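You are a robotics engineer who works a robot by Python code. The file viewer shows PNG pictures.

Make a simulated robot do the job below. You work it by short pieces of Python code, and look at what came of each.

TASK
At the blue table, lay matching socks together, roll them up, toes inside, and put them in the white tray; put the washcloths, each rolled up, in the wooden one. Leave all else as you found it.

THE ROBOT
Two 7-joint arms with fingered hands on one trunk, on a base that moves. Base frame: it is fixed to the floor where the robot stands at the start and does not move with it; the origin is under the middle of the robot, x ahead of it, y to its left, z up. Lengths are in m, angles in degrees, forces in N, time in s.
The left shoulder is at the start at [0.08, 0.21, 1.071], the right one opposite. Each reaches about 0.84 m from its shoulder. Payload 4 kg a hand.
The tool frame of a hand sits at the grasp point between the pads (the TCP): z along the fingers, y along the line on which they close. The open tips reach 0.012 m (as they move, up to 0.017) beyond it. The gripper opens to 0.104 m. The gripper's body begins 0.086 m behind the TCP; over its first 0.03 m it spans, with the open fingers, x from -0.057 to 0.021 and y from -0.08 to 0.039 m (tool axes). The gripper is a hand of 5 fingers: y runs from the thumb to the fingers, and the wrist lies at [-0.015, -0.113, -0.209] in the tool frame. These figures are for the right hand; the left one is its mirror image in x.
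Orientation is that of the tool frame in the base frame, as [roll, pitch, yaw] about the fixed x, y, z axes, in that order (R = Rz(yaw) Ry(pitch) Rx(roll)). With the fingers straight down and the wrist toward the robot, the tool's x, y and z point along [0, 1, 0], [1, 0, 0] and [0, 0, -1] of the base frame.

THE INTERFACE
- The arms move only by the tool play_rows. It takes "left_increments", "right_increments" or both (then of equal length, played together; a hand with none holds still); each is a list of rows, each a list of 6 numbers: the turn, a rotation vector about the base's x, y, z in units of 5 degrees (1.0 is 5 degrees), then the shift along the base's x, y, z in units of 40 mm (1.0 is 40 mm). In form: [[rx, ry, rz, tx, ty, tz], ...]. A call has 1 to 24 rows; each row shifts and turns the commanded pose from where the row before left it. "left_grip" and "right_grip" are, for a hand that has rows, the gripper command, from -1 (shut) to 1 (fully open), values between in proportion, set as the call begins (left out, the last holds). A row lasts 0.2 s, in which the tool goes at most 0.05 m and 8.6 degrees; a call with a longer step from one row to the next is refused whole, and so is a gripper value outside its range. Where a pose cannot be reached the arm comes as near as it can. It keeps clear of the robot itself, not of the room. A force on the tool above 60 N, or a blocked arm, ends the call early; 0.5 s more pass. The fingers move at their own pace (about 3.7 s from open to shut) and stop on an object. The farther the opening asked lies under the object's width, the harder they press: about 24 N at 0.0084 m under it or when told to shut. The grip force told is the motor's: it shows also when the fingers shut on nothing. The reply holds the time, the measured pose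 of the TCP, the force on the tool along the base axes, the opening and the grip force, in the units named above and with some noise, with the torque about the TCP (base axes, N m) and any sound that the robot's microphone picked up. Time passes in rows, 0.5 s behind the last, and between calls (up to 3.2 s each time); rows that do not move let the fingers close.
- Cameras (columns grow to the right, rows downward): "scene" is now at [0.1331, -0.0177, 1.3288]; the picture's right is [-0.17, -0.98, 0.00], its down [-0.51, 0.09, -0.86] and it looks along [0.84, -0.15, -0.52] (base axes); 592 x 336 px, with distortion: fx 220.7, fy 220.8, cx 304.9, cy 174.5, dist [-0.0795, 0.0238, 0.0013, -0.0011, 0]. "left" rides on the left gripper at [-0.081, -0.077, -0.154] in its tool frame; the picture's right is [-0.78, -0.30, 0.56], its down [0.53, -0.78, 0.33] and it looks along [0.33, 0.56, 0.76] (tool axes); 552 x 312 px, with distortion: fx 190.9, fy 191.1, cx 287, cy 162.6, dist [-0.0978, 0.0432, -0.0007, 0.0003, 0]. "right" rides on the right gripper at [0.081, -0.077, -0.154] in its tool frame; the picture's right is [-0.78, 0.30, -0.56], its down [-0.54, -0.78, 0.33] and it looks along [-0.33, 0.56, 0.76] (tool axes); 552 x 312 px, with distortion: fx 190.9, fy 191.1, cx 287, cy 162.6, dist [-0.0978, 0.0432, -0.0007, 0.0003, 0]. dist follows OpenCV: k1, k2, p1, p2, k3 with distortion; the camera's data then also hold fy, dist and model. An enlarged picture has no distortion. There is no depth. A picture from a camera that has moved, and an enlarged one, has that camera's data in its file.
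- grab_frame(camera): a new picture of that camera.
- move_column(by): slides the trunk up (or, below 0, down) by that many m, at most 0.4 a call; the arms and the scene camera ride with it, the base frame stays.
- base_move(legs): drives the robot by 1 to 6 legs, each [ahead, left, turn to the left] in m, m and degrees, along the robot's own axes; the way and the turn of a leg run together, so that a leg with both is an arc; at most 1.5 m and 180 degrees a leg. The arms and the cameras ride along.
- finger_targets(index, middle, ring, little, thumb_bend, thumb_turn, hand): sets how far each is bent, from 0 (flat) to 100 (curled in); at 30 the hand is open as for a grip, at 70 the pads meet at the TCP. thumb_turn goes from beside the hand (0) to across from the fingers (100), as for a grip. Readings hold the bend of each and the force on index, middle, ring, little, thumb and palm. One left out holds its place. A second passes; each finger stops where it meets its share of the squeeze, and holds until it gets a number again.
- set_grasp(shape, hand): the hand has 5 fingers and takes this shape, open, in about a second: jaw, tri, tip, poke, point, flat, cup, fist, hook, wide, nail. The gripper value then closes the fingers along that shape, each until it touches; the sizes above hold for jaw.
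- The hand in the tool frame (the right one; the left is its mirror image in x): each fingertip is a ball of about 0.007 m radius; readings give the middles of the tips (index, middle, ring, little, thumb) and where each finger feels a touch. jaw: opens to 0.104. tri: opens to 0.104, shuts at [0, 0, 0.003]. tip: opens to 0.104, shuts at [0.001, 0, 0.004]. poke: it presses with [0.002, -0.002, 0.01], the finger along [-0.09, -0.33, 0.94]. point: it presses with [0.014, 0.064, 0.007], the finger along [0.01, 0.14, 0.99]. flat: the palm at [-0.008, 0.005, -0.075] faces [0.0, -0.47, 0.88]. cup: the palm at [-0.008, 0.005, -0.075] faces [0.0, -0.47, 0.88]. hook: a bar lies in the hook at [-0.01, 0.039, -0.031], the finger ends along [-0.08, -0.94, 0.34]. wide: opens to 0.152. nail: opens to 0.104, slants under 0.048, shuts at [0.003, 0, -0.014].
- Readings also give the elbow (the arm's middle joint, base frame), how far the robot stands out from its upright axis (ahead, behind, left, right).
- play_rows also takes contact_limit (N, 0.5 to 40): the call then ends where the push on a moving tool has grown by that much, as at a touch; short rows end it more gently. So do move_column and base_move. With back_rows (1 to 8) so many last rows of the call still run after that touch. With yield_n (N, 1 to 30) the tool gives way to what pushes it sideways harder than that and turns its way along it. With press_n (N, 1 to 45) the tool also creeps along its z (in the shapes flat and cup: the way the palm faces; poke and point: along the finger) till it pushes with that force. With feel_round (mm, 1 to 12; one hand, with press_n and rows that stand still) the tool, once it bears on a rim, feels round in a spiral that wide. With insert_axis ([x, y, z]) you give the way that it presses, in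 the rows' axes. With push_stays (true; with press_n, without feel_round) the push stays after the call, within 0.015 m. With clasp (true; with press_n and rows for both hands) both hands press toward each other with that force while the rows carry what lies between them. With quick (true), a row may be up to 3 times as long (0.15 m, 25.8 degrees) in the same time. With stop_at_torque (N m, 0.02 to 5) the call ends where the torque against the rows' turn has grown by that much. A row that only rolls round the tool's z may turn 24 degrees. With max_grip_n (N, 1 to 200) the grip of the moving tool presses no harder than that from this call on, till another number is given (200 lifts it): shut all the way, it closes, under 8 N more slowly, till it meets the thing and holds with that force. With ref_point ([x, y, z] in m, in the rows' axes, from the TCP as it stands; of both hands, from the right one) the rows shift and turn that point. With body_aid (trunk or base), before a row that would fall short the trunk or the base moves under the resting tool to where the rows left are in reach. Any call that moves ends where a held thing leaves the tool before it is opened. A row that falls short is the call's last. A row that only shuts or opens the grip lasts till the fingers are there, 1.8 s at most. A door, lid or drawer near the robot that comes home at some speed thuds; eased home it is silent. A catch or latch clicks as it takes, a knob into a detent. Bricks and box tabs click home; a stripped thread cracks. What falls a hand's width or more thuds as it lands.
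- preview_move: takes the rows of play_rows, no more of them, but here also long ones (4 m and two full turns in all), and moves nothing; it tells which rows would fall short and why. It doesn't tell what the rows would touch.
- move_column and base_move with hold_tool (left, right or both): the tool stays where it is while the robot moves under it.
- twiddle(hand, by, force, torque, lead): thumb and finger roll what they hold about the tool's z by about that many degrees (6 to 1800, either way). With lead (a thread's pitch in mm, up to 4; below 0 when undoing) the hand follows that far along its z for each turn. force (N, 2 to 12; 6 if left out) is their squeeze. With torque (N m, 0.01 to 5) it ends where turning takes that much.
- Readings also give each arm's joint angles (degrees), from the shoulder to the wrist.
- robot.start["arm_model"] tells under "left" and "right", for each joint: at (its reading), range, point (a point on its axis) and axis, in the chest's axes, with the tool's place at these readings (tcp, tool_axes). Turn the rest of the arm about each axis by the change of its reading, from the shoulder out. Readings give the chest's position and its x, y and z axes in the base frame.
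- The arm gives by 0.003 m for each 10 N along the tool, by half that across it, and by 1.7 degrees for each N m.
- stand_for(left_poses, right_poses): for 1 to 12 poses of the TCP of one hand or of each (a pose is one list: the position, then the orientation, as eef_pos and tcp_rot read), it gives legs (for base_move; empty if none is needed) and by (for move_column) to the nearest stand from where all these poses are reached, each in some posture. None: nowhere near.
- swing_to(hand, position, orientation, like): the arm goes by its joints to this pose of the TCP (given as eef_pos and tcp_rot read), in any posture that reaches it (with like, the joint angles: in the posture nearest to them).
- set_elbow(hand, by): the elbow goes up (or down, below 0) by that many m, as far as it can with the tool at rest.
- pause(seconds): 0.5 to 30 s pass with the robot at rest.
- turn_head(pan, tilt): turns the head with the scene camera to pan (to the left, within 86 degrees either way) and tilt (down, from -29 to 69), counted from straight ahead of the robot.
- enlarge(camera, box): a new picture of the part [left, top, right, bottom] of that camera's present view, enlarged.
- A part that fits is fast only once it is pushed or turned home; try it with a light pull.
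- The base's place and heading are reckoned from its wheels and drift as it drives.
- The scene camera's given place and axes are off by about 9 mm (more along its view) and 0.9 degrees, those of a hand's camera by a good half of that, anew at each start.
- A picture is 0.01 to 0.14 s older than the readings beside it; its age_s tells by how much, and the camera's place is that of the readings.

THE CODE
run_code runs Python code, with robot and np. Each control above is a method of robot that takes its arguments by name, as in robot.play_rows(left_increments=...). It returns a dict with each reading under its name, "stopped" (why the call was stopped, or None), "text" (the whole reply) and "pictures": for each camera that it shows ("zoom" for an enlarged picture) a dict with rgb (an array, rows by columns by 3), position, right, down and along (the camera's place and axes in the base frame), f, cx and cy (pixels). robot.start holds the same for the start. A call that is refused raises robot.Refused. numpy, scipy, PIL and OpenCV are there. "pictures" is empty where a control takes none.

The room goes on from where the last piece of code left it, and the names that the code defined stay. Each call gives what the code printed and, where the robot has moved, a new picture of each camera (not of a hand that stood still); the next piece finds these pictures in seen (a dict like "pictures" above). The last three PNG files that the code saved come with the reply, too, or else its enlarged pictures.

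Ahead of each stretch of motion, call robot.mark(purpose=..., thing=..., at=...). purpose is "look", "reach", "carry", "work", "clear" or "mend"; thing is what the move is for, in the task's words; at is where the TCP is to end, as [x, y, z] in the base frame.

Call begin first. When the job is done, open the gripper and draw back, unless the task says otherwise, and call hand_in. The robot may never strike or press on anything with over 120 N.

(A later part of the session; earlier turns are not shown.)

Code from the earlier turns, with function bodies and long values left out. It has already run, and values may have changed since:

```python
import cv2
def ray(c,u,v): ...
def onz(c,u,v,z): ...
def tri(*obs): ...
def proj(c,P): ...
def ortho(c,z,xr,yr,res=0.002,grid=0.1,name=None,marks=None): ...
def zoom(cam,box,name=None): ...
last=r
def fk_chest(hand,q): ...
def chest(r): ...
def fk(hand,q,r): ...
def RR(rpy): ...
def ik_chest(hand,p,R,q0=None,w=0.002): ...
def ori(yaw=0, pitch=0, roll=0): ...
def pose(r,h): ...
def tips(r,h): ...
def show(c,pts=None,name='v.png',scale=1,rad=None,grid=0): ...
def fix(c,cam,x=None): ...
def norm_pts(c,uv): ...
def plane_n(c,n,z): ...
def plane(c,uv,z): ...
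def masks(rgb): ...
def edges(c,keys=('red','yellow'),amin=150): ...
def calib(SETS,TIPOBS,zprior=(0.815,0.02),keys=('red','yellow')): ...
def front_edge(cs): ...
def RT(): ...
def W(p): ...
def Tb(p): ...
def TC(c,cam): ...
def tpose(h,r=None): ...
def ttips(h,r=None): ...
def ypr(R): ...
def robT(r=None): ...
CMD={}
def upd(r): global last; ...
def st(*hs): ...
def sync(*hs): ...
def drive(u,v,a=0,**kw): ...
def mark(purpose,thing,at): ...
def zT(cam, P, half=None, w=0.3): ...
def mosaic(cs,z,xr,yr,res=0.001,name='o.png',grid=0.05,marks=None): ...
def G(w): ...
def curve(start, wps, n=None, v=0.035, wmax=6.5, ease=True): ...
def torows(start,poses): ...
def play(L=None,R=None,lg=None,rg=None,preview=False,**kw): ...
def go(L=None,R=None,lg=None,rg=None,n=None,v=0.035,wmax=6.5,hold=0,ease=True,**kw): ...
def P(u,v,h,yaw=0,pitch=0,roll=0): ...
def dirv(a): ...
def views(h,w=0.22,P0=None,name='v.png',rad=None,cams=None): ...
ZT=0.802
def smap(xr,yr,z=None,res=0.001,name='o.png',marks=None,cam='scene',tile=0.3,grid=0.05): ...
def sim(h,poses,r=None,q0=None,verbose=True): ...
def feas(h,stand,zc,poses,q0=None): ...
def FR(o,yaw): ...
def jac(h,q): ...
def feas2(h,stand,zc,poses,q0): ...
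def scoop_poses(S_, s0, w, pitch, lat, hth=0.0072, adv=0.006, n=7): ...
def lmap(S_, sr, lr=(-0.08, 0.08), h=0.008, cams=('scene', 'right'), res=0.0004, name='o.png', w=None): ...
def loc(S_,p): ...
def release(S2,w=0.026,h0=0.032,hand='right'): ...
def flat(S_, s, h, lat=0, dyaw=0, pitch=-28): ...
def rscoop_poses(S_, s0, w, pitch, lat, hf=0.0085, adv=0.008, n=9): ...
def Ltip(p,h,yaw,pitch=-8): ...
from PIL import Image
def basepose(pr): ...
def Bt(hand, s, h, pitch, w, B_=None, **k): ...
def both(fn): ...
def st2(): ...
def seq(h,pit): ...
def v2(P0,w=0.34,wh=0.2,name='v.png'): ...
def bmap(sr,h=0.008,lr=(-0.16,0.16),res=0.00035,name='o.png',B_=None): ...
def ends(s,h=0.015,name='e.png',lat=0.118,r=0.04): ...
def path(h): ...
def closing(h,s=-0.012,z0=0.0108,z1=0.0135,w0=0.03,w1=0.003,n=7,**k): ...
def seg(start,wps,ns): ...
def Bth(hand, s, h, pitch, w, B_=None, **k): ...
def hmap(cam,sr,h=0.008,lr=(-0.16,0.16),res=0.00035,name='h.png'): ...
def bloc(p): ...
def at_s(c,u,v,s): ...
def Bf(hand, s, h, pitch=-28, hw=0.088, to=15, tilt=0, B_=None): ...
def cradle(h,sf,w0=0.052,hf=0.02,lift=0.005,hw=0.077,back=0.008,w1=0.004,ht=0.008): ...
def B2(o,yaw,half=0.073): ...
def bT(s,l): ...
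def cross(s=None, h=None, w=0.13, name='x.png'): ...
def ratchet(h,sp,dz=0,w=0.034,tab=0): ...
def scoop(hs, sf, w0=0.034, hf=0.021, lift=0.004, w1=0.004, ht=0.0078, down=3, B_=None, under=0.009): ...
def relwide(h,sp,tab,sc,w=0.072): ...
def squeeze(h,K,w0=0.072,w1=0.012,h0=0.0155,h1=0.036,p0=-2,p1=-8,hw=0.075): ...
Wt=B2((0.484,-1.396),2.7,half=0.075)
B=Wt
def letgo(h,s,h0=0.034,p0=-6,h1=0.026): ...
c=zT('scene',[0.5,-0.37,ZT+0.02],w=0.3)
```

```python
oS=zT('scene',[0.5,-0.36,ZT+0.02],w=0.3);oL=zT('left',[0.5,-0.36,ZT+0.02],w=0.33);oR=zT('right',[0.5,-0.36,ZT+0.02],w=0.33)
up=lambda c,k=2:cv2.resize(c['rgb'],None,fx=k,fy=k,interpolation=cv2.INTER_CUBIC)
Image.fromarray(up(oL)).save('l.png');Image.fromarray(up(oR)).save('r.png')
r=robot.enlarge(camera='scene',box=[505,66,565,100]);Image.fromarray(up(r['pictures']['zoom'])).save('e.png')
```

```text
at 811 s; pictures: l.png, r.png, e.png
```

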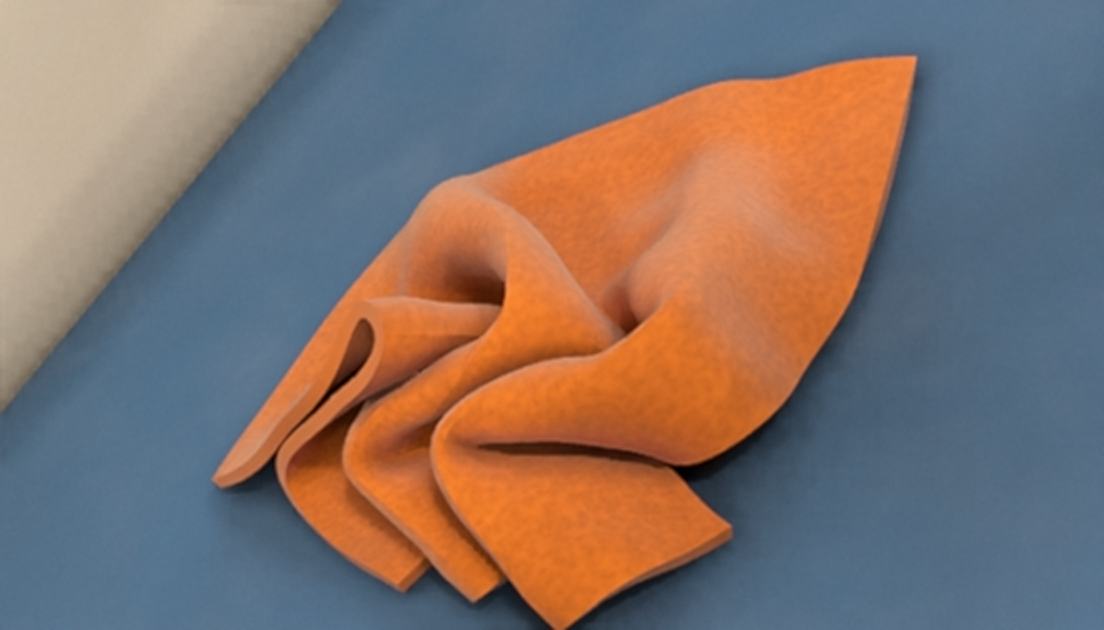

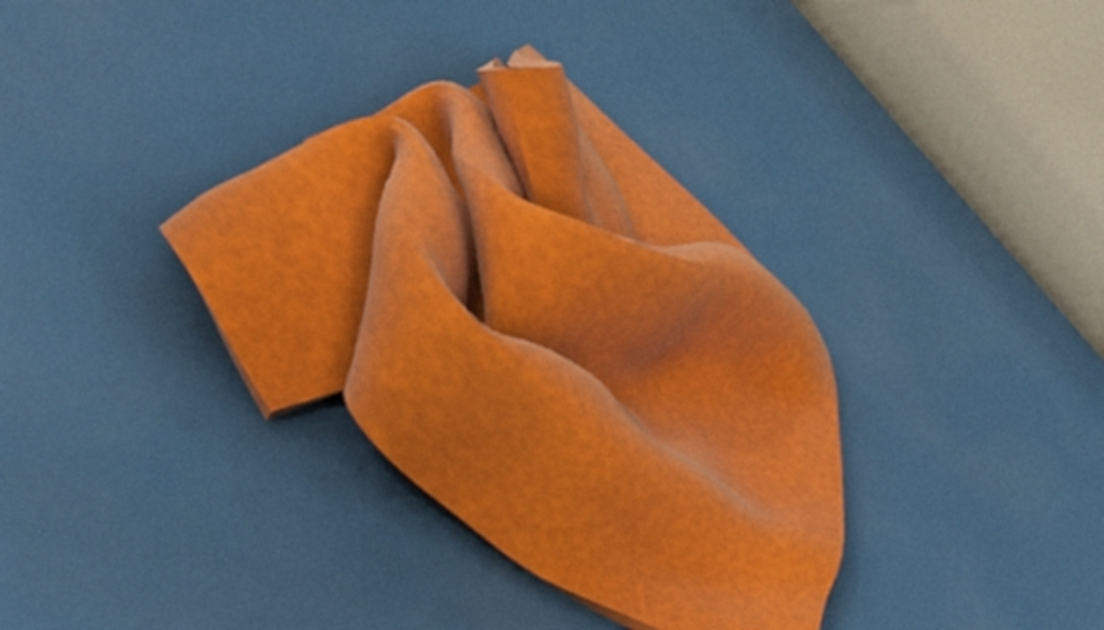

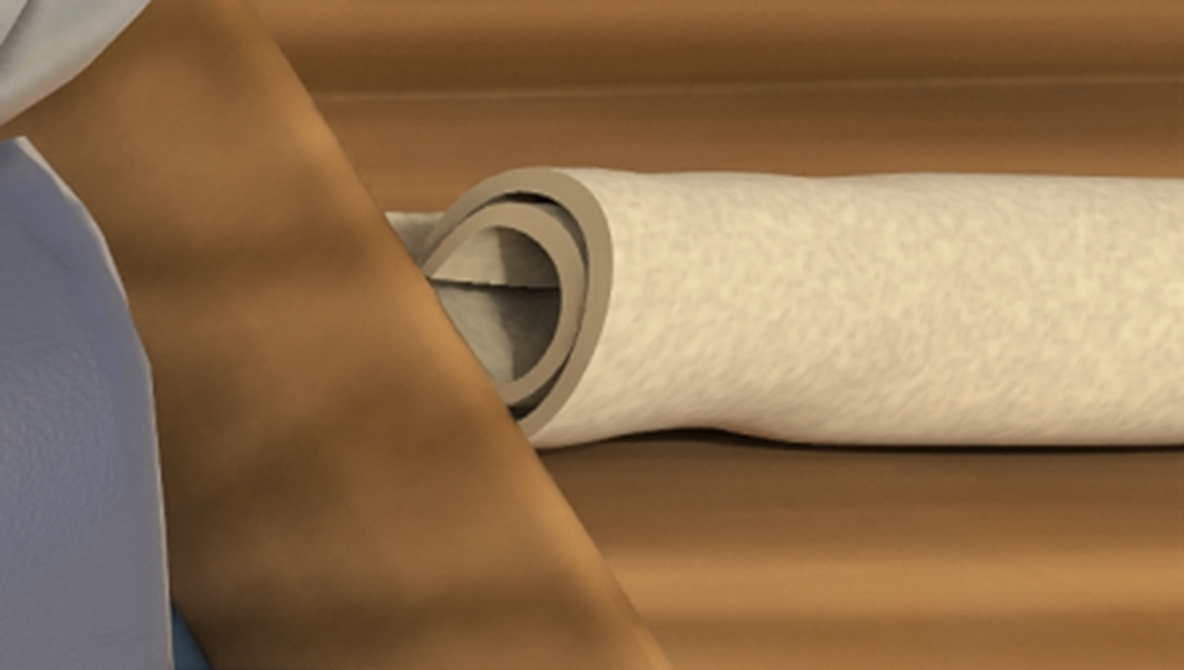

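```python
def T3(name,s=None,l=None,r=None,cs=None,k=2):
    cs=cs or (oS,oL,oR);a=[(c,p[0]/k,p[1]/k) for c,p in zip(cs,(s,l,r)) if p is not None]
    x=tri(*a);print(name,x if not isinstance(x,np.ndarray) else np.round(x-[0,0,ZT],4));return x
T3('A',(914,411),(916,57))
T3('B',(313,192),(220,485),(528,45))
T3('loop',(445,192),(365,300),(560,65))
T3('C',(516,580),(731,527),(270,412))
T3('Cfold',(365,535),(563,628),(163,228))
T3('D',(327,405),(400,585))
T3('mid',(350,462),(475,597))
T3('ridge',(635,157),(462,177))
T3('kinkAB',(838,297),(730,80),(843,545))
T3('tuck',(535,520),(690,463),(346,395))
T3('apex',(418,327),(437,432),(397,120))
```

```text
A (array([ 0.4711, -0.4607,  0.8237]), [0.0008, 0.0008])
B (array([ 0.5776, -0.2662,  0.8084]), [0.0059, 0.0048, 0.0031])
loop (array([ 0.5124, -0.3217,  0.8669]), [0.0066, 0.004, 0.0033])
C (array([ 0.4156, -0.3441,  0.807 ]), [0.0055, 0.0031, 0.0029])
Cfold (array([ 0.4255, -0.2976,  0.8133]), [0.0061, 0.0038, 0.0028])
D (array([ 0.4573, -0.2797,  0.8349]), [0.0006, 0.0006])
mid (array([ 0.4329, -0.2892,  0.8371]), [0.0004, 0.0004])
ridge (array([ 0.5399, -0.3718,  0.8529]), [0.0038, 0.0038])
kinkAB (array([ 0.5269, -0.4425,  0.8164]), [0.0056, 0.004, 0.0044])
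tuck (array([ 0.4336, -0.3495,  0.8134]), [0.0057, 0.003, 0.0032])
apex (array([ 0.4769, -0.3116,  0.8469]), [0.0042, 0.0026, 0.0019])
at 811 s; pictures: none, as the robot has not moved
```

```python
for n,l,r in [('B',(220,485),(528,45)),('loop',(365,300),(560,65)),('C',(731,527),(270,412)),('Cfold',(563,628),(163,228)),('kinkAB',(730,80),(843,545)),('tuck',(690,463),(346,395)),('apex',(437,432),(397,120))]: T3(n,None,l,r)
for n,s,l in [('A',(914,411),(916,57)),('C',(516,580),(731,527)),('B',(313,192),(220,485))]:
    print(n,onz(oS,s[0]/2,s[1]/2,ZT+0.005),onz(oL,l[0]/2,l[1]/2,ZT+0.005))
print(onz(oR,135,206,ZT+0.005))
print(oS['position'],oL['position'],oR['position'])
mosaic([oS],ZT+0.005,(0.38,0.64),(-0.52,-0.22),0.0004,'o.png',0.02)
mosaic([oL],ZT+0.005,(0.38,0.64),(-0.52,-0.22),0.0004,'l.png',0.02)
mosaic([oR],ZT+0.005,(0.38,0.64),(-0.52,-0.22),0.0004,'r.png',0.02)
```

```text
B (array([ 0.576 , -0.2698,  0.8091]), [0.0026, 0.0026])
loop (array([ 0.5121, -0.3255,  0.867 ]), [0.0012, 0.0012])
C (array([ 0.4156, -0.3473,  0.8068]), [0.0006, 0.0006])
Cfold (array([ 0.4248, -0.3012,  0.8133]), [0.0008, 0.0008])
kinkAB (array([ 0.5278, -0.4457,  0.8153]), [0.0029, 0.0029])
tuck (array([ 0.4335, -0.3527,  0.813 ]), [0.0007, 0.0007])
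apex (array([ 0.4762, -0.3139,  0.8467]), [0.0005, 0.0005])
A [ 0.4889 -0.4621  0.807 ] [ 0.4861 -0.4719  0.807 ]
C [ 0.4161 -0.3385  0.807 ] [ 0.4146 -0.3471  0.807 ]
B [ 0.5806 -0.2598  0.807 ] [ 0.5745 -0.2698  0.807 ]
[ 0.4162 -0.3472  0.807 ]
[-0.1223 -0.4129  1.4177] [ 0.1663 -0.2395  1.141 ] [ 0.1721 -0.5568  1.1442]
at 811 s; pictures: o.png, l.png, r.png
```

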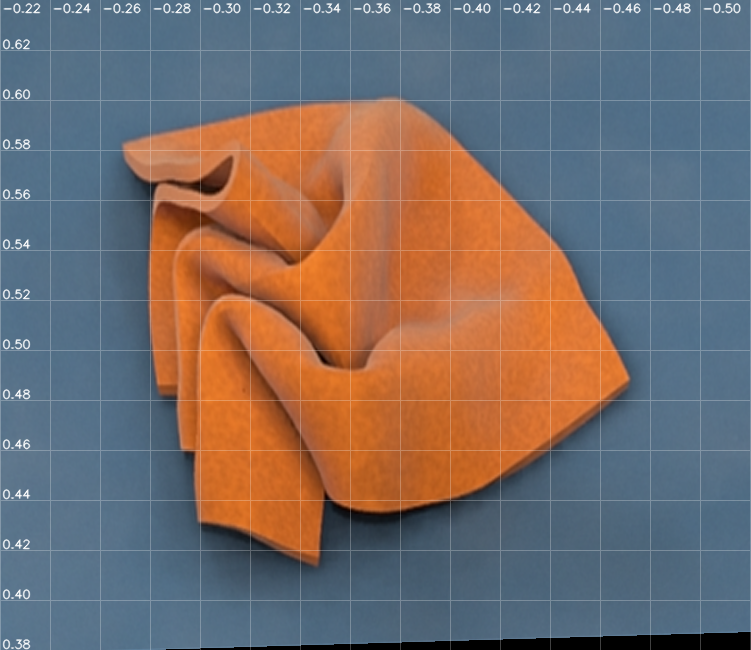

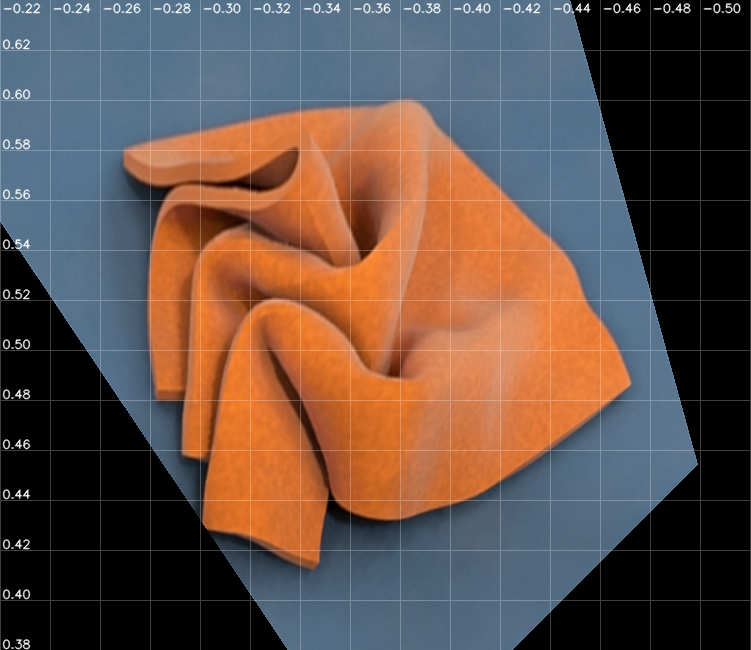

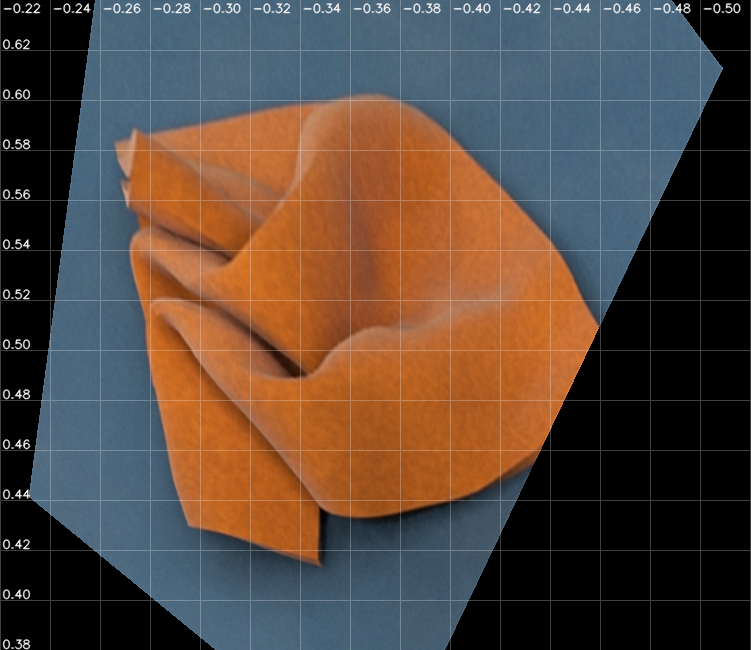

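```python
A_pt=np.array([0.486,-0.472]);din=np.array([0.2,0.98])
pa=A_pt+0.042*din
print(pa)
seqR=curve(CMD['right'],[P(0.44,-0.50,0.09,55,0,0),P(pa[0],pa[1],0.012,68,0,5),P(pa[0],pa[1],0.12,65,0,5),P(0.47,-0.42,0.37,48,0,0),P(0.46,-0.43,0.31,45,0,0),P(0.36,-0.53,0.15,45,0,0),P(0.27,-0.61,0.02,45,0,0)],n=20)
_=sim('right',seqR)
Bx=B2((0.24,-0.45),2.8)
for h in ('left','right'):
    _=sim(h,[Bx(h,0.2,0.1,0),Bx(h,0.23,0.008,-2),Bx(h,0.22,0.25,0),Bx(h,0.1,0.125,0),Bx(h,0.027,0.055,22),Bx(h,0.06,0.029,52),Bx(h,0.105,0.031,50),Bx(h,0.04,0.02,-15)])
```

```text
[ 0.4944 -0.4308]
right [ 0.282 -0.609  0.989] [18. -0. -0.] err 0.0 0.0 elb [ 0.01 -0.8   1.  ] wr [ 0.18 -0.66  1.2 ] [ 51  50 -56 112  44 -94  14]
right [ 0.306 -0.596  0.98 ] [23. -0. -0.] err 0.0 0.0 elb [ 0.02 -0.8   1.  ] wr [ 0.21 -0.65  1.19] [ 48  51 -56 106  46 -90  10]
right [ 0.343 -0.575  0.962] [30. -0. -0.] err 0.0 0.0 elb [ 0.04 -0.79  1.01] wr [ 0.25 -0.65  1.17] [ 42  53 -56  95  49 -83   1]
right [ 0.39  -0.543  0.934] [41. -0. -0.] err 0.0001 0.0 elb [ 0.07 -0.77  1.02] wr [ 0.31 -0.63  1.14] [ 34  56 -55  78  56 -75 -14]
right [ 0.435 -0.505  0.897] [54. -0. -0.] err 0.0002 0.0 elb [ 0.11 -0.73  1.04] wr [ 0.38 -0.6   1.11] [ 21  61 -52  56  64 -68 -34]
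right [ 0.478 -0.454  0.841] [62.  0.  3.] err 0.0008 0.1 elb [ 0.15 -0.63  1.08] wr [ 0.45 -0.57  1.05] [  0  70 -43  13  75 -62 -62]
right [ 0.494 -0.431  0.819] [68.  0.  5.] err 0.023 3.2 elb [ 0.16 -0.61  1.09] wr [ 0.45 -0.55  1.03] [ -5  73 -40   3  78 -60 -72]
right [ 0.494 -0.431  0.901] [66.  0.  5.] err 0.009 1.3 elb [ 0.17 -0.61  1.13] wr [ 0.46 -0.55  1.11] [ -5  80 -41   3  77 -67 -65]
right [ 0.493 -0.43   0.984] [61.  0.  4.] err 0.0002 0.0 elb [ 0.17 -0.62  1.16] wr [ 0.46 -0.54  1.19] [ -3  86 -43  10  75 -73 -53]
right [ 0.486 -0.425  1.078] [57.  0.  3.] err 0.0001 0.0 elb [ 0.18 -0.63  1.19] wr [ 0.44 -0.53  1.29] [  0  91 -45  21  72 -78 -38]
right [ 0.477 -0.421  1.151] [52.  0.  1.] err 0.0 0.0 elb [ 0.18 -0.63  1.23] wr [ 0.42 -0.52  1.36] [  0  98 -46  24  70 -82 -28]
right [ 0.468 -0.421  1.163] [47.  0.  0.] err 0.0001 0.0 elb [ 0.18 -0.64  1.22] wr [ 0.4  -0.51  1.37] [  2  97 -47  33  68 -83 -19]
right [ 0.452 -0.438  1.089] [45.  0.  0.] err 0.0001 0.0 elb [ 0.17 -0.68  1.16] wr [ 0.38 -0.53  1.3 ] [ 10  84 -49  51  65 -80 -12]
right [ 0.421 -0.47   1.034] [45.  0.  0.] err 0.0001 0.0 elb [ 0.14 -0.73  1.1 ] wr [ 0.35 -0.56  1.24] [ 19  74 -51  66  63 -79  -9]
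right [ 0.382 -0.509  0.982] [45.  0.  0.] err 0.0001 0.0 elb [ 0.1  -0.76  1.05] wr [ 0.31 -0.6   1.19] [ 30  63 -55  79  60 -79 -10]
right [ 0.345 -0.544  0.93 ] [45.  0.  0.] err 0.0001 0.0 elb [ 0.05 -0.78  1.01] wr [ 0.28 -0.63  1.14] [ 40  53 -59  88  57 -77 -14]
right [ 0.314 -0.572  0.883] [45.  0.  0.] err 0.0001 0.0 elb [-0.   -0.79  0.98] wr [ 0.24 -0.66  1.09] [ 50  44 -63  93  54 -75 -21]
right [ 0.29  -0.593  0.851] [45.  0.  0.] err 0.0 0.0 elb [-0.04 -0.78  0.95] wr [ 0.22 -0.68  1.06] [ 58  37 -67  95  52 -74 -27]
right [ 0.276 -0.605  0.831] [45.  0.  0.] err 0.0 0.0 elb [-0.07 -0.77  0.94] wr [ 0.21 -0.7   1.04] [ 64  33 -70  96  51 -74 -32]
right [ 0.27  -0.61   0.822] [45.  0.  0.] err 0.0 0.0 elb [-0.08 -0.77  0.94] wr [ 0.2  -0.7   1.03] [ 67  31 -71  96  50 -74 -34]
left [ 0.436 -0.367  0.902] [-7.  0. -7.] err 0.0003 0.0 elb [ 0.1  -0.14  1.02] wr [ 0.33 -0.31  1.11] [ 10  56 -49  65  29 -68  30]
left [ 0.466 -0.366  0.81 ] [-7. -2. -7.] err 0.0001 0.0 elb [ 0.09 -0.16  1.01] wr [ 0.35 -0.31  1.01] [  5  53 -50  48  28 -50  26]
left [ 0.456 -0.366  1.052] [-7.  0. -7.] err 0.0001 0.0 elb [ 0.14 -0.15  1.1 ] wr [ 0.35 -0.31  1.26] [  6  74 -43  60  38 -82  28]
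left [ 0.336 -0.372  0.927] [-7.  0. -7.] err 0.0001 0.0 elb [ 0.06 -0.12  0.98] wr [ 0.23 -0.32  1.13] [ 17  47 -54  92  24 -83  38]
left [ 0.263 -0.376  0.857] [ -3.  22. -12.] err 0.0 0.0 elb [ 0.03 -0.13  0.96] wr [ 0.24 -0.32  1.09] [ 17  40 -53  88  32 -93  43]
left [ 0.296 -0.374  0.831] [  3.  52. -13.] err 0.0003 0.0 elb [ 0.11 -0.18  1.03] wr [ 0.38 -0.31  1.04] [  0  58 -41  40  49 -98  36]
left [ 0.341 -0.372  0.833] [  3.  50. -13.] err 0.0002 0.0 elb [ 0.14 -0.21  1.07] wr [ 0.42 -0.31  1.05] [ -6  67 -40  20  50 -91  28]
left [ 0.276 -0.375  0.822] [ -8. -15.  -4.] err 0.0003 0.1 elb [-0.13 -0.19  0.9 ] wr [ 0.12 -0.32  0.99] [  6   4 -34 102 -12 -55  23]
right [ 0.443 -0.513  0.902] [13.  0.  7.] err 0.0002 0.0 elb [ 0.1  -0.73  1.02] wr [ 0.34 -0.58  1.11] [ 23  56 -55  68  40 -66  19]
right [ 0.473 -0.512  0.81 ] [13. -2.  7.] err 0.0001 0.0 elb [ 0.09 -0.71  1.01] wr [ 0.36 -0.58  1.01] [ 18  53 -55  51  39 -49  13]
right [ 0.463 -0.512  1.052] [13.  0.  7.] err 0.0001 0.0 elb [ 0.15 -0.72  1.11] wr [ 0.36 -0.58  1.26] [ 19  75 -48  63  49 -80  20]
right [ 0.343 -0.518  0.927] [13.  0.  7.] err 0.0002 0.0 elb [ 0.05 -0.76  0.99] wr [ 0.24 -0.58  1.13] [ 36  48 -60  95  35 -79  27]
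right [ 0.271 -0.522  0.857] [ 8. 22. 12.] err 0.0 0.0 elb [ 0.03 -0.75  0.97] wr [ 0.25 -0.58  1.09] [ 36  43 -62  91  41 -91  32]
right [ 0.303 -0.52   0.831] [ 3. 52. 13.] err 0.0003 0.0 elb [ 0.12 -0.69  1.03] wr [ 0.39 -0.58  1.04] [  14   59  -52   43   57 -100   28]
right [ 0.348 -0.518  0.833] [ 3. 50. 12.] err 0.0002 0.0 elb [ 0.15 -0.66  1.07] wr [ 0.43 -0.57  1.05] [  6  67 -51  25  58 -94  20]
right [ 0.284 -0.521  0.822] [ 13. -15.   4.] err 0.0004 0.1 elb [-0.15 -0.62  0.9 ] wr [ 0.13 -0.59  0.99] [ 24  -1 -30 106   9 -54  -7]
at 811 s; pictures: none, as the robot has not moved
```

```python
pa=(0.500,-0.427)
way=[P(0.42,-0.51,0.11,48,0,0),P(pa[0]-0.004,pa[1]-0.004,0.045,61,-1,0),P(pa[0],pa[1],0.0116,62,-1,0)]
r=go(R=way,preview=True)
if 'every row is in reach' in r['text']:
    mark('reach','orange washcloth',way[-1][0])
    go(R=way,rg=G(0.032),v=0.03)
    st2()
    ims=[show(zT(c,[pa[0],pa[1],ZT+0.01],w=0.16),None,None) for c in ('left','right')]
    Image.fromarray(np.hstack(ims)).save('x.png')
```

```text
right hand would fall short: row 12 (row 12: joint 4 at its end (1 is at the shoulder); short by 0.021 m and 1.0 degrees; the last pose is in reach with the trunk moved by -0.05 m; with body_aid the robot looks for a place from which the rows are in reach)
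right fingertips at the last pose, as now bent (base frame): [[1.166, -0.375, 0.81], [1.182, -0.38, 0.81], [1.199, -0.385, 0.814], [1.214, -0.388, 0.826], [1.154, -0.428, 0.81]]
at 811 s; pictures: scene
```

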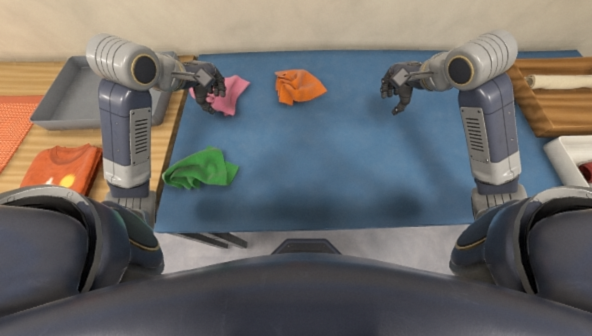

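```python
for y,p,ro in [(55,-2,-6),(50,-2,-5),(55,-3,-8)]:
    way=[P(0.42,-0.51,0.11,44,0,-3),P(pa[0]-0.004,pa[1]-0.004,0.045,y,p,ro),P(pa[0],pa[1],0.0116,y,p,ro)]
    r=go(R=way,preview=True)
```

```text
every row is in reach
right fingertips at the last pose, as now bent (base frame): [[1.17, -0.375, 0.81], [1.185, -0.383, 0.812], [1.2, -0.39, 0.817], [1.213, -0.394, 0.831], [1.151, -0.427, 0.809]]
every row is in reach
right fingertips at the last pose, as now bent (base frame): [[1.172, -0.376, 0.81], [1.187, -0.385, 0.811], [1.201, -0.393, 0.817], [1.214, -0.399, 0.83], [1.149, -0.426, 0.809]]
every row is in reach
right fingertips at the last pose, as now bent (base frame): [[1.17, -0.375, 0.81], [1.185, -0.383, 0.812], [1.2, -0.39, 0.819], [1.213, -0.394, 0.833], [1.151, -0.427, 0.809]]
at 811 s; pictures: scene
```

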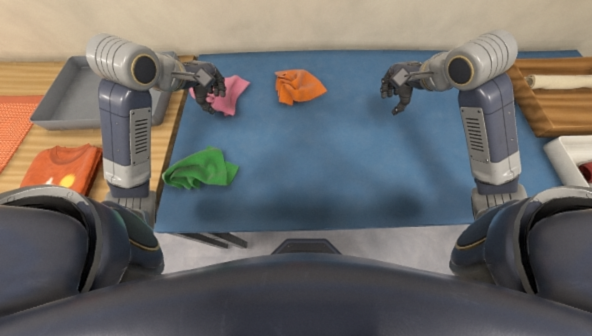

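```python
y,p,ro=55,-2,-6
way=[P(0.42,-0.51,0.11,44,0,-3),P(pa[0]-0.004,pa[1]-0.004,0.045,y,p,ro),P(pa[0],pa[1],0.0116,y,p,ro)]
mark('reach','orange washcloth',way[-1][0])
go(R=way,rg=G(0.032),v=0.03)
st2()
ims=[show(zT(c,[pa[0],pa[1],ZT+0.01],w=0.18),None,None) for c in ('left','right')]
Image.fromarray(np.hstack(ims)).save('x.png')
```

```text
left p [ 0.2589 -0.1717  0.9936] ypr [-11.2  -1.1   0.1] w 0.0405 gf 0.1 F [1.2, -0.6, 0.5] ff [0.1, 0.1, 0.0, 0.1, 0.0, 0.0] elb [-0.03 -0.04  0.97] q [51, 44, -48, 115, 40, -99, 10] tipz [0.1885 0.1882 0.1919 0.2037 0.1874]
right p [ 0.5001 -0.4254  0.8155] ypr [55.1 -2.1 -5.9] w 0.033 gf 0.1 F [-1.3, 1.0, 3.7] ff [0.0, 0.0, 0.0, 0.0, 0.1, 0.1] elb [ 0.14 -0.63  1.06] q [-1, 65, -47, 20, 68, -47, -51] tipz [0.0097 0.0114 0.0176 0.0307 0.0093]
at 815 s; pictures: scene, right, x.png
```

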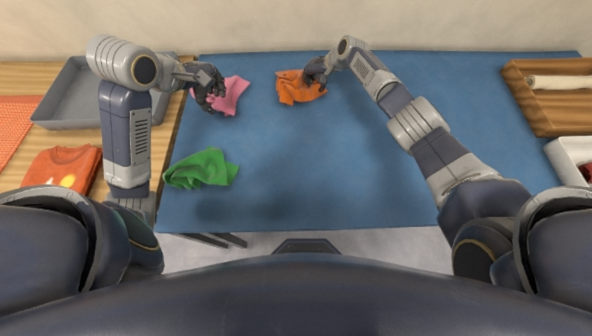

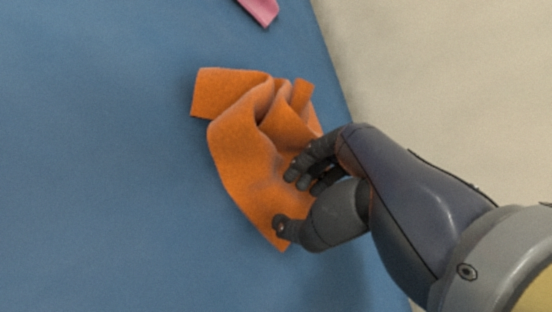

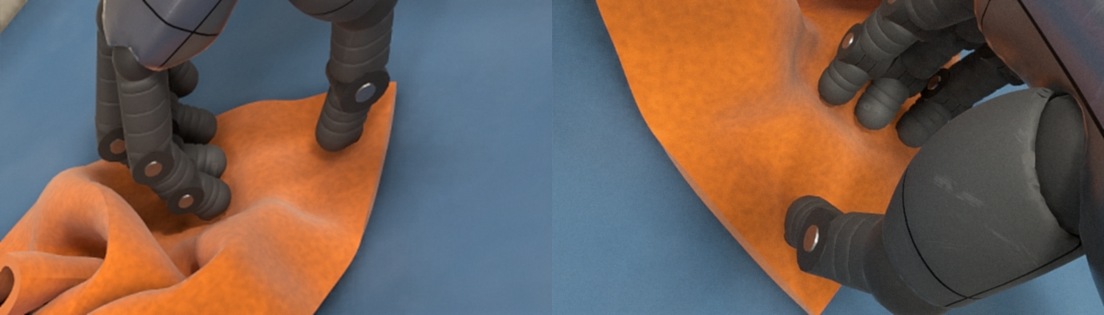

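```python
mark('work','orange washcloth',P(0.47,-0.42,0.36)[0])
play(R=[P(pa[0],pa[1],0.0102,y,p,ro)]*8,rg=-1,max_grip_n=9)
st2()
r=go(R=[P(pa[0]-0.003,pa[1]+0.005,0.06,y,p,ro),P(0.485,-0.40,0.2,52,-1,-3),P(0.47,-0.42,0.355,46,0,0)],v=0.03)
st2()
ims=[show(zT(c,[0.47,-0.41,ZT+0.19],w=0.75),None,None) for c in ('left','scene')]
Image.fromarray(ims[0]).save('l.png');Image.fromarray(ims[1]).save('e.png')
```

```text
left p [ 0.259  -0.1719  0.9936] ypr [-11.2  -1.1   0.1] w 0.0405 gf 0.0 F [0.9, -1.1, 0.3] ff [0.0, 0.1, 0.1, 0.0, 0.0, 0.1] elb [-0.03 -0.04  0.97] q [51, 44, -48, 115, 40, -99, 10] tipz [0.1885 0.1882 0.1919 0.2037 0.1874]
right p [ 0.5012 -0.4253  0.816 ] ypr [55.1 -2.2 -6. ] w 0.0 gf 8.7 F [-0.9, -0.4, 6.8] ff [0.1, 0.0, 0.1, 0.0, 0.0, 0.0] elb [ 0.14 -0.62  1.06] q [-1, 65, -47, 20, 69, -47, -52] tipz [0.0091 0.0103 0.0157 0.0307 0.009 ]
left p [ 0.2597 -0.1717  0.9932] ypr [-11.2  -1.1   0.1] w 0.0405 gf 0.1 F [0.1, -0.3, 0.3] ff [0.0, 0.0, 0.1, 0.0, 0.0, 0.1] elb [-0.02 -0.04  0.97] q [50, 44, -47, 115, 40, -100, 10] tipz [0.1881 0.1878 0.1915 0.2033 0.187 ]
right p [ 0.4703 -0.4197  1.1568] ypr [46.   0.1  0.1] w 0.0 gf 9.0 F [-1.3, 1.3, -0.9] ff [0.0, 0.0, 0.1, 0.1, 0.1, 0.0] elb [ 0.18 -0.65  1.22] q [3, 96, -48, 35, 68, -83, -16] tipz [0.3499 0.3503 0.3535 0.3667 0.3512]
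at 823 s; pictures: scene, right, l.png, e.png
```

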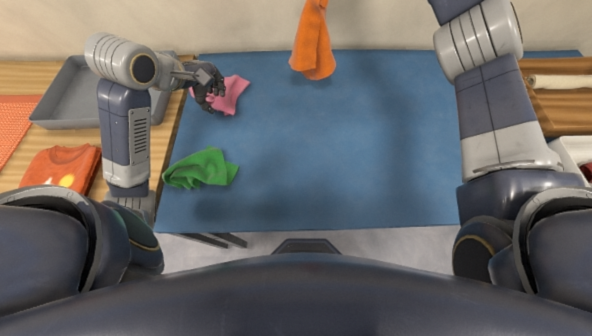

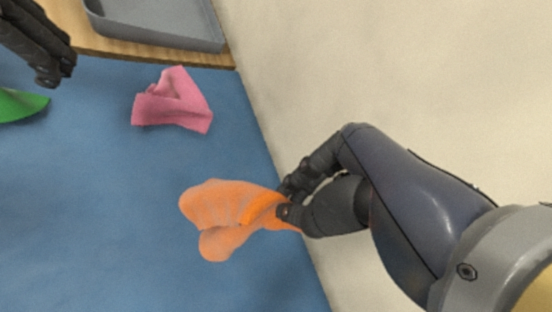

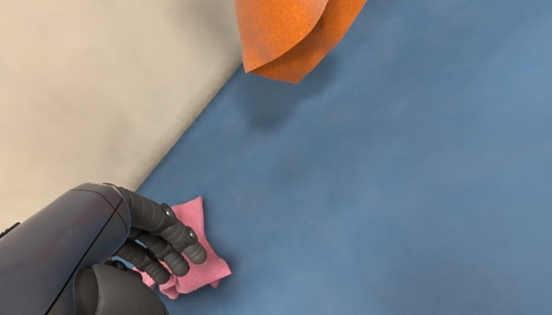

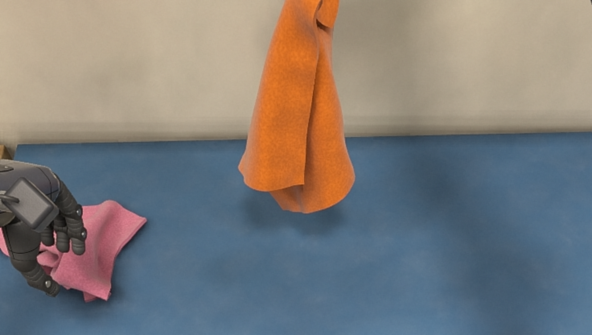

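```python
oS=zT('scene',[0.46,-0.40,ZT+0.14],w=0.4);oL=zT('left',[0.47,-0.41,ZT+0.08],w=0.33);oR=zT('right',[0.47,-0.41,ZT+0.15],w=0.36)
Image.fromarray(up(oS)).save('e.png');Image.fromarray(up(oL)).save('l.png');Image.fromarray(up(oR)).save('r.png')
```

```text
at 823 s; pictures: e.png, l.png, r.png
```

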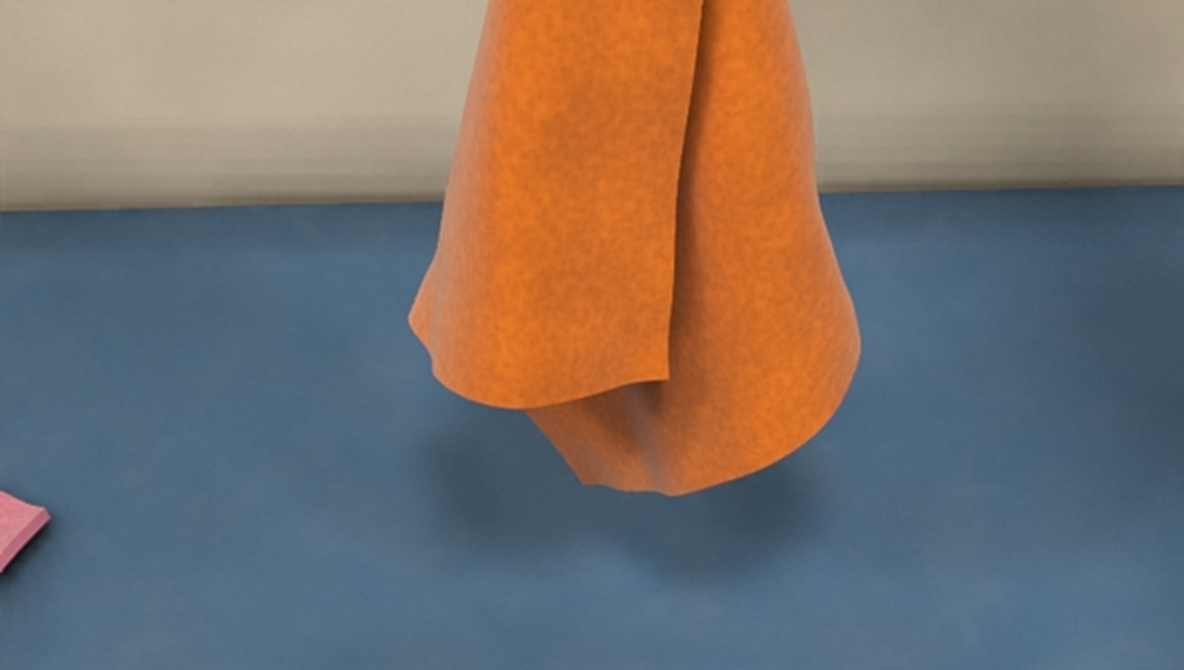

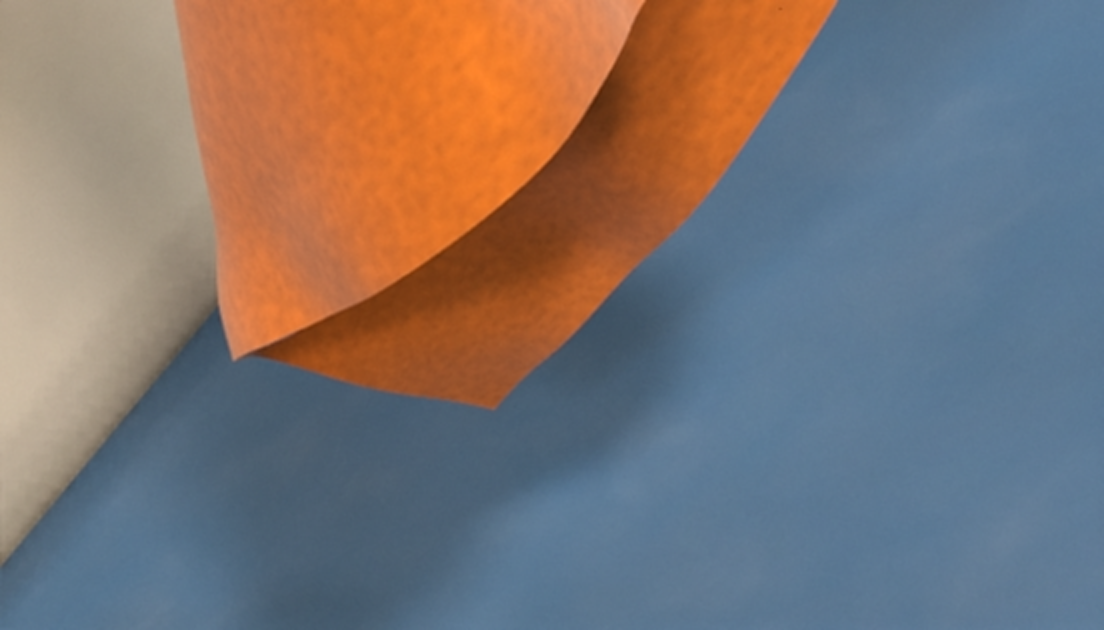

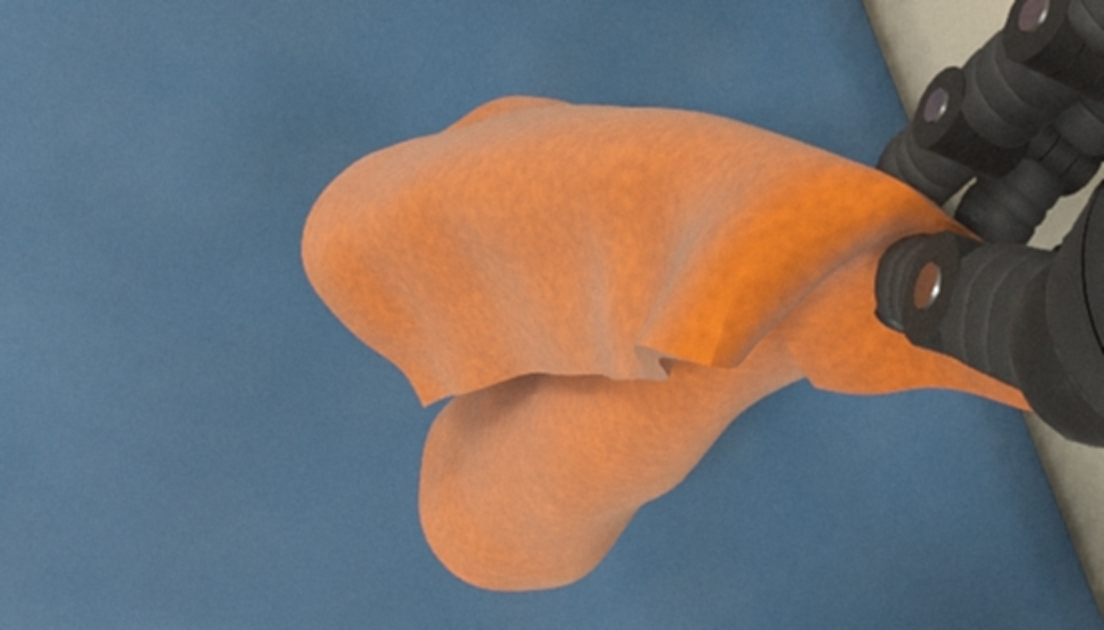

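```python
Cc=T3('C',(668,380),None,(424,406))[0]
T3('D',(585,485),(495,408))
T3('fold',(408,320),(233,360),(510,97))
print(last["right joints allow a turn about the tool's z of"],last["left joints allow a turn about the tool's z of"])
print([ (j['range']) for j in robot.start['arm_model']['right']['joints']] if 'joints' in robot.start['arm_model']['right'] else robot.start['arm_model']['right'].keys())
for yw,ro in [(-55,0),(-75,0),(-60,15),(-80,20)]:
    print(yw,ro);_=sim('right',curve(CMD['right'],[P(0.40,-0.42,0.36,yw,0,ro)],n=10)[-10:],verbose=False);q,e,a,pts=_[-1];print(q.round(),e,a,pts[3].round(2),pts[5].round(2))
for yw,ro in [(45,-50),(65,-50),(80,-50),(65,-35)]:
    print(yw,ro);_=sim('left',curve(CMD['left'],[P(0.40,-0.37,0.14,yw,0,ro)],n=10),verbose=False);q,e,a,pts=_[-1];print(q.round(),e,a,pts[3].round(2),pts[5].round(2))
```

```text
C (array([ 0.4202, -0.4238,  0.9631]), [0.0006, 0.0006])
D (array([ 0.4854, -0.3963,  0.8622]), [0.0004, 0.0004])
fold (array([ 0.4712, -0.338 ,  0.9419]), [0.0003, 0.001, 0.0008])
Traceback (most recent call last):
  File "code224", line 4, in <module>
    print(last["right joints allow a turn about the tool's z of"],last["left joints allow a turn about the tool's z of"])
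                                                                  ~~~~^^^^^^^^^^^^^^^^^^^^^^^^^^^^^^^^^^^^^^^^^^^^^^^^^^
KeyError: "left joints allow a turn about the tool's z of"
at 823 s; pictures: none, as the robot has not moved
```

```python
print([ (k,last[k]) for k in last if 'allow' in k])
am=robot.start['arm_model']['right'];print(am.keys() if isinstance(am,dict) else type(am))
try: print([j['range'] for j in am['joints']],[j['range'] for j in robot.start['arm_model']['left']['joints']])
except Exception as e: print(e)
for yw,ro in [(-55,0),(-75,0),(-60,15),(-80,20)]:
    _=sim('right',curve(CMD['right'],[P(0.40,-0.42,0.33,yw,0,ro)],n=10),verbose=False);q,e,a,pts=_[-1];print(yw,ro,q.round(),round(e,4),round(a,1),pts[3].round(2),pts[5].round(2))
for yw,ro in [(45,-50),(65,-50),(80,-50),(65,-35)]:
    _=sim('left',curve(CMD['left'],[P(0.40,-0.37,0.15,yw,0,ro)],n=10),verbose=False);q,e,a,pts=_[-1];print(yw,ro,q.round(),round(e,4),round(a,1),pts[3].round(2),pts[5].round(2))
```

```text
[("right joints allow a turn about the tool's z of", [90.0, -20.0])]
dict_keys(['at', 'range', 'point', 'axis', 'slides', 'tcp', 'tool_axes'])
'joints'
-55 0 [ -10.  103.  -80.   40.   52. -114.   95.] 0.0001 0.0 [ 0.17 -0.58  1.26] [ 0.32 -0.34  1.34]
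-75 0 [ -23.  107. -110.   17.   78. -114.  104.] 0.0002 0.0 [ 0.14 -0.52  1.29] [ 0.36 -0.31  1.34]
-60 15 [  -3.   98.  -72.   58.   45. -114.  112.] 0.0001 0.0 [ 0.18 -0.62  1.23] [ 0.28 -0.36  1.33]
-80 20 [  -9.  106.  -91.   49.   62. -114.  135.] 0.0 0.0 [ 0.17 -0.59  1.28] [ 0.3  -0.32  1.32]
45 -50 [ 10.  30. -44.  94. -12. -67. 100.] 0.0 0.0 [-0.   -0.16  0.93] [ 0.2  -0.33  1.07]
65 -50 [ -1.  36. -46.  87. -27. -85. 124.] 0.0 0.0 [ 0.03 -0.19  0.95] [ 0.2  -0.4   1.07]
80 -50 [-10.  43. -45.  77. -30. -98. 137.] 0.0 0.0 [ 0.06 -0.22  0.97] [ 0.21 -0.45  1.07]
65 -35 [ -4.  47. -45.  80. -15. -98. 115.] 0.0 0.0 [ 0.07 -0.2   0.98] [ 0.23 -0.42  1.11]
at 823 s; pictures: none, as the robot has not moved
```

```python
print(am['range'],robot.start['arm_model']['left']['range'])
Rw=[P(0.405,-0.45,0.345,-55,0,5)]
Rl=ori(55,0,-55);g0=np.array([0.436,-0.40,ZT+0.175])
Lw=[P(0.31,-0.26,0.21,25,0,-30),(g0-0.085*Rl[:,2],Rl)]
r=go(L=Lw,R=Rw,preview=True)
if 'every row is in reach' in r['text']:
    mark('reach','orange washcloth',Lw[-1][0])
    go(L=Lw,R=Rw,lg=G(0.05),v=0.03,wmax=7,hold=2)
    st2()
    oS=zT('scene',[0.41,-0.43,ZT+0.16],w=0.4);oL=zT('left',[0.41,-0.42,ZT+0.17],w=0.25);oR=zT('right',[0.41,-0.43,ZT+0.16],w=0.36)
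    Image.fromarray(up(oS)).save('e.png');Image.fromarray(up(oL)).save('l.png');Image.fromarray(up(oR)).save('r.png')
```

```text
[[-107.0, 107.0], [-66.0, 124.0], [-147.0, 147.0], [2.0, 147.0], [-164.0, 164.0], [-115.0, 115.0], [-172.0, 172.0]] [[-107.0, 107.0], [-66.0, 124.0], [-147.0, 147.0], [2.0, 147.0], [-164.0, 164.0], [-115.0, 115.0], [-172.0, 172.0]]
every row is in reach
left fingertips at the last pose, as now bent (base frame): [[1.052, -0.333, 1.028], [1.043, -0.329, 1.014], [1.032, -0.323, 1.003], [1.016, -0.313, 0.998], [1.023, -0.381, 1.023]]
right fingertips at the last pose, as now bent (base frame): [[1.081, -0.436, 1.143], [1.069, -0.449, 1.141], [1.053, -0.457, 1.144], [1.042, -0.469, 1.156], [1.064, -0.43, 1.143]]
left p [ 0.3788 -0.36    1.0249] ypr [ 54.9  -0.1 -54.6] w 0.0491 gf 0.1 F [-0.7, -1.3, -1.2] ff [0.1, 0.1, 0.0, 0.0, 0.0, 0.0] elb [ 0.02 -0.17  0.94] q [7, 35, -45, 104, -19, -83, 110] tipz [0.2262 0.2114 0.2011 0.1955 0.221 ]
right p [ 0.4049 -0.4497  1.146 ] ypr [-54.8  -0.1   4.7] w 0.0 gf 9.1 F [0.7, 0.9, -0.9] ff [0.0, 0.1, 0.0, 0.0, 0.0, 0.1] elb [ 0.17 -0.62  1.25] q [-2, 101, -72, 52, 47, -116, 97] tipz [0.3404 0.3381 0.3404 0.3524 0.3413]
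at 828 s; pictures: scene, right, left, e.png, l.png, r.png
```

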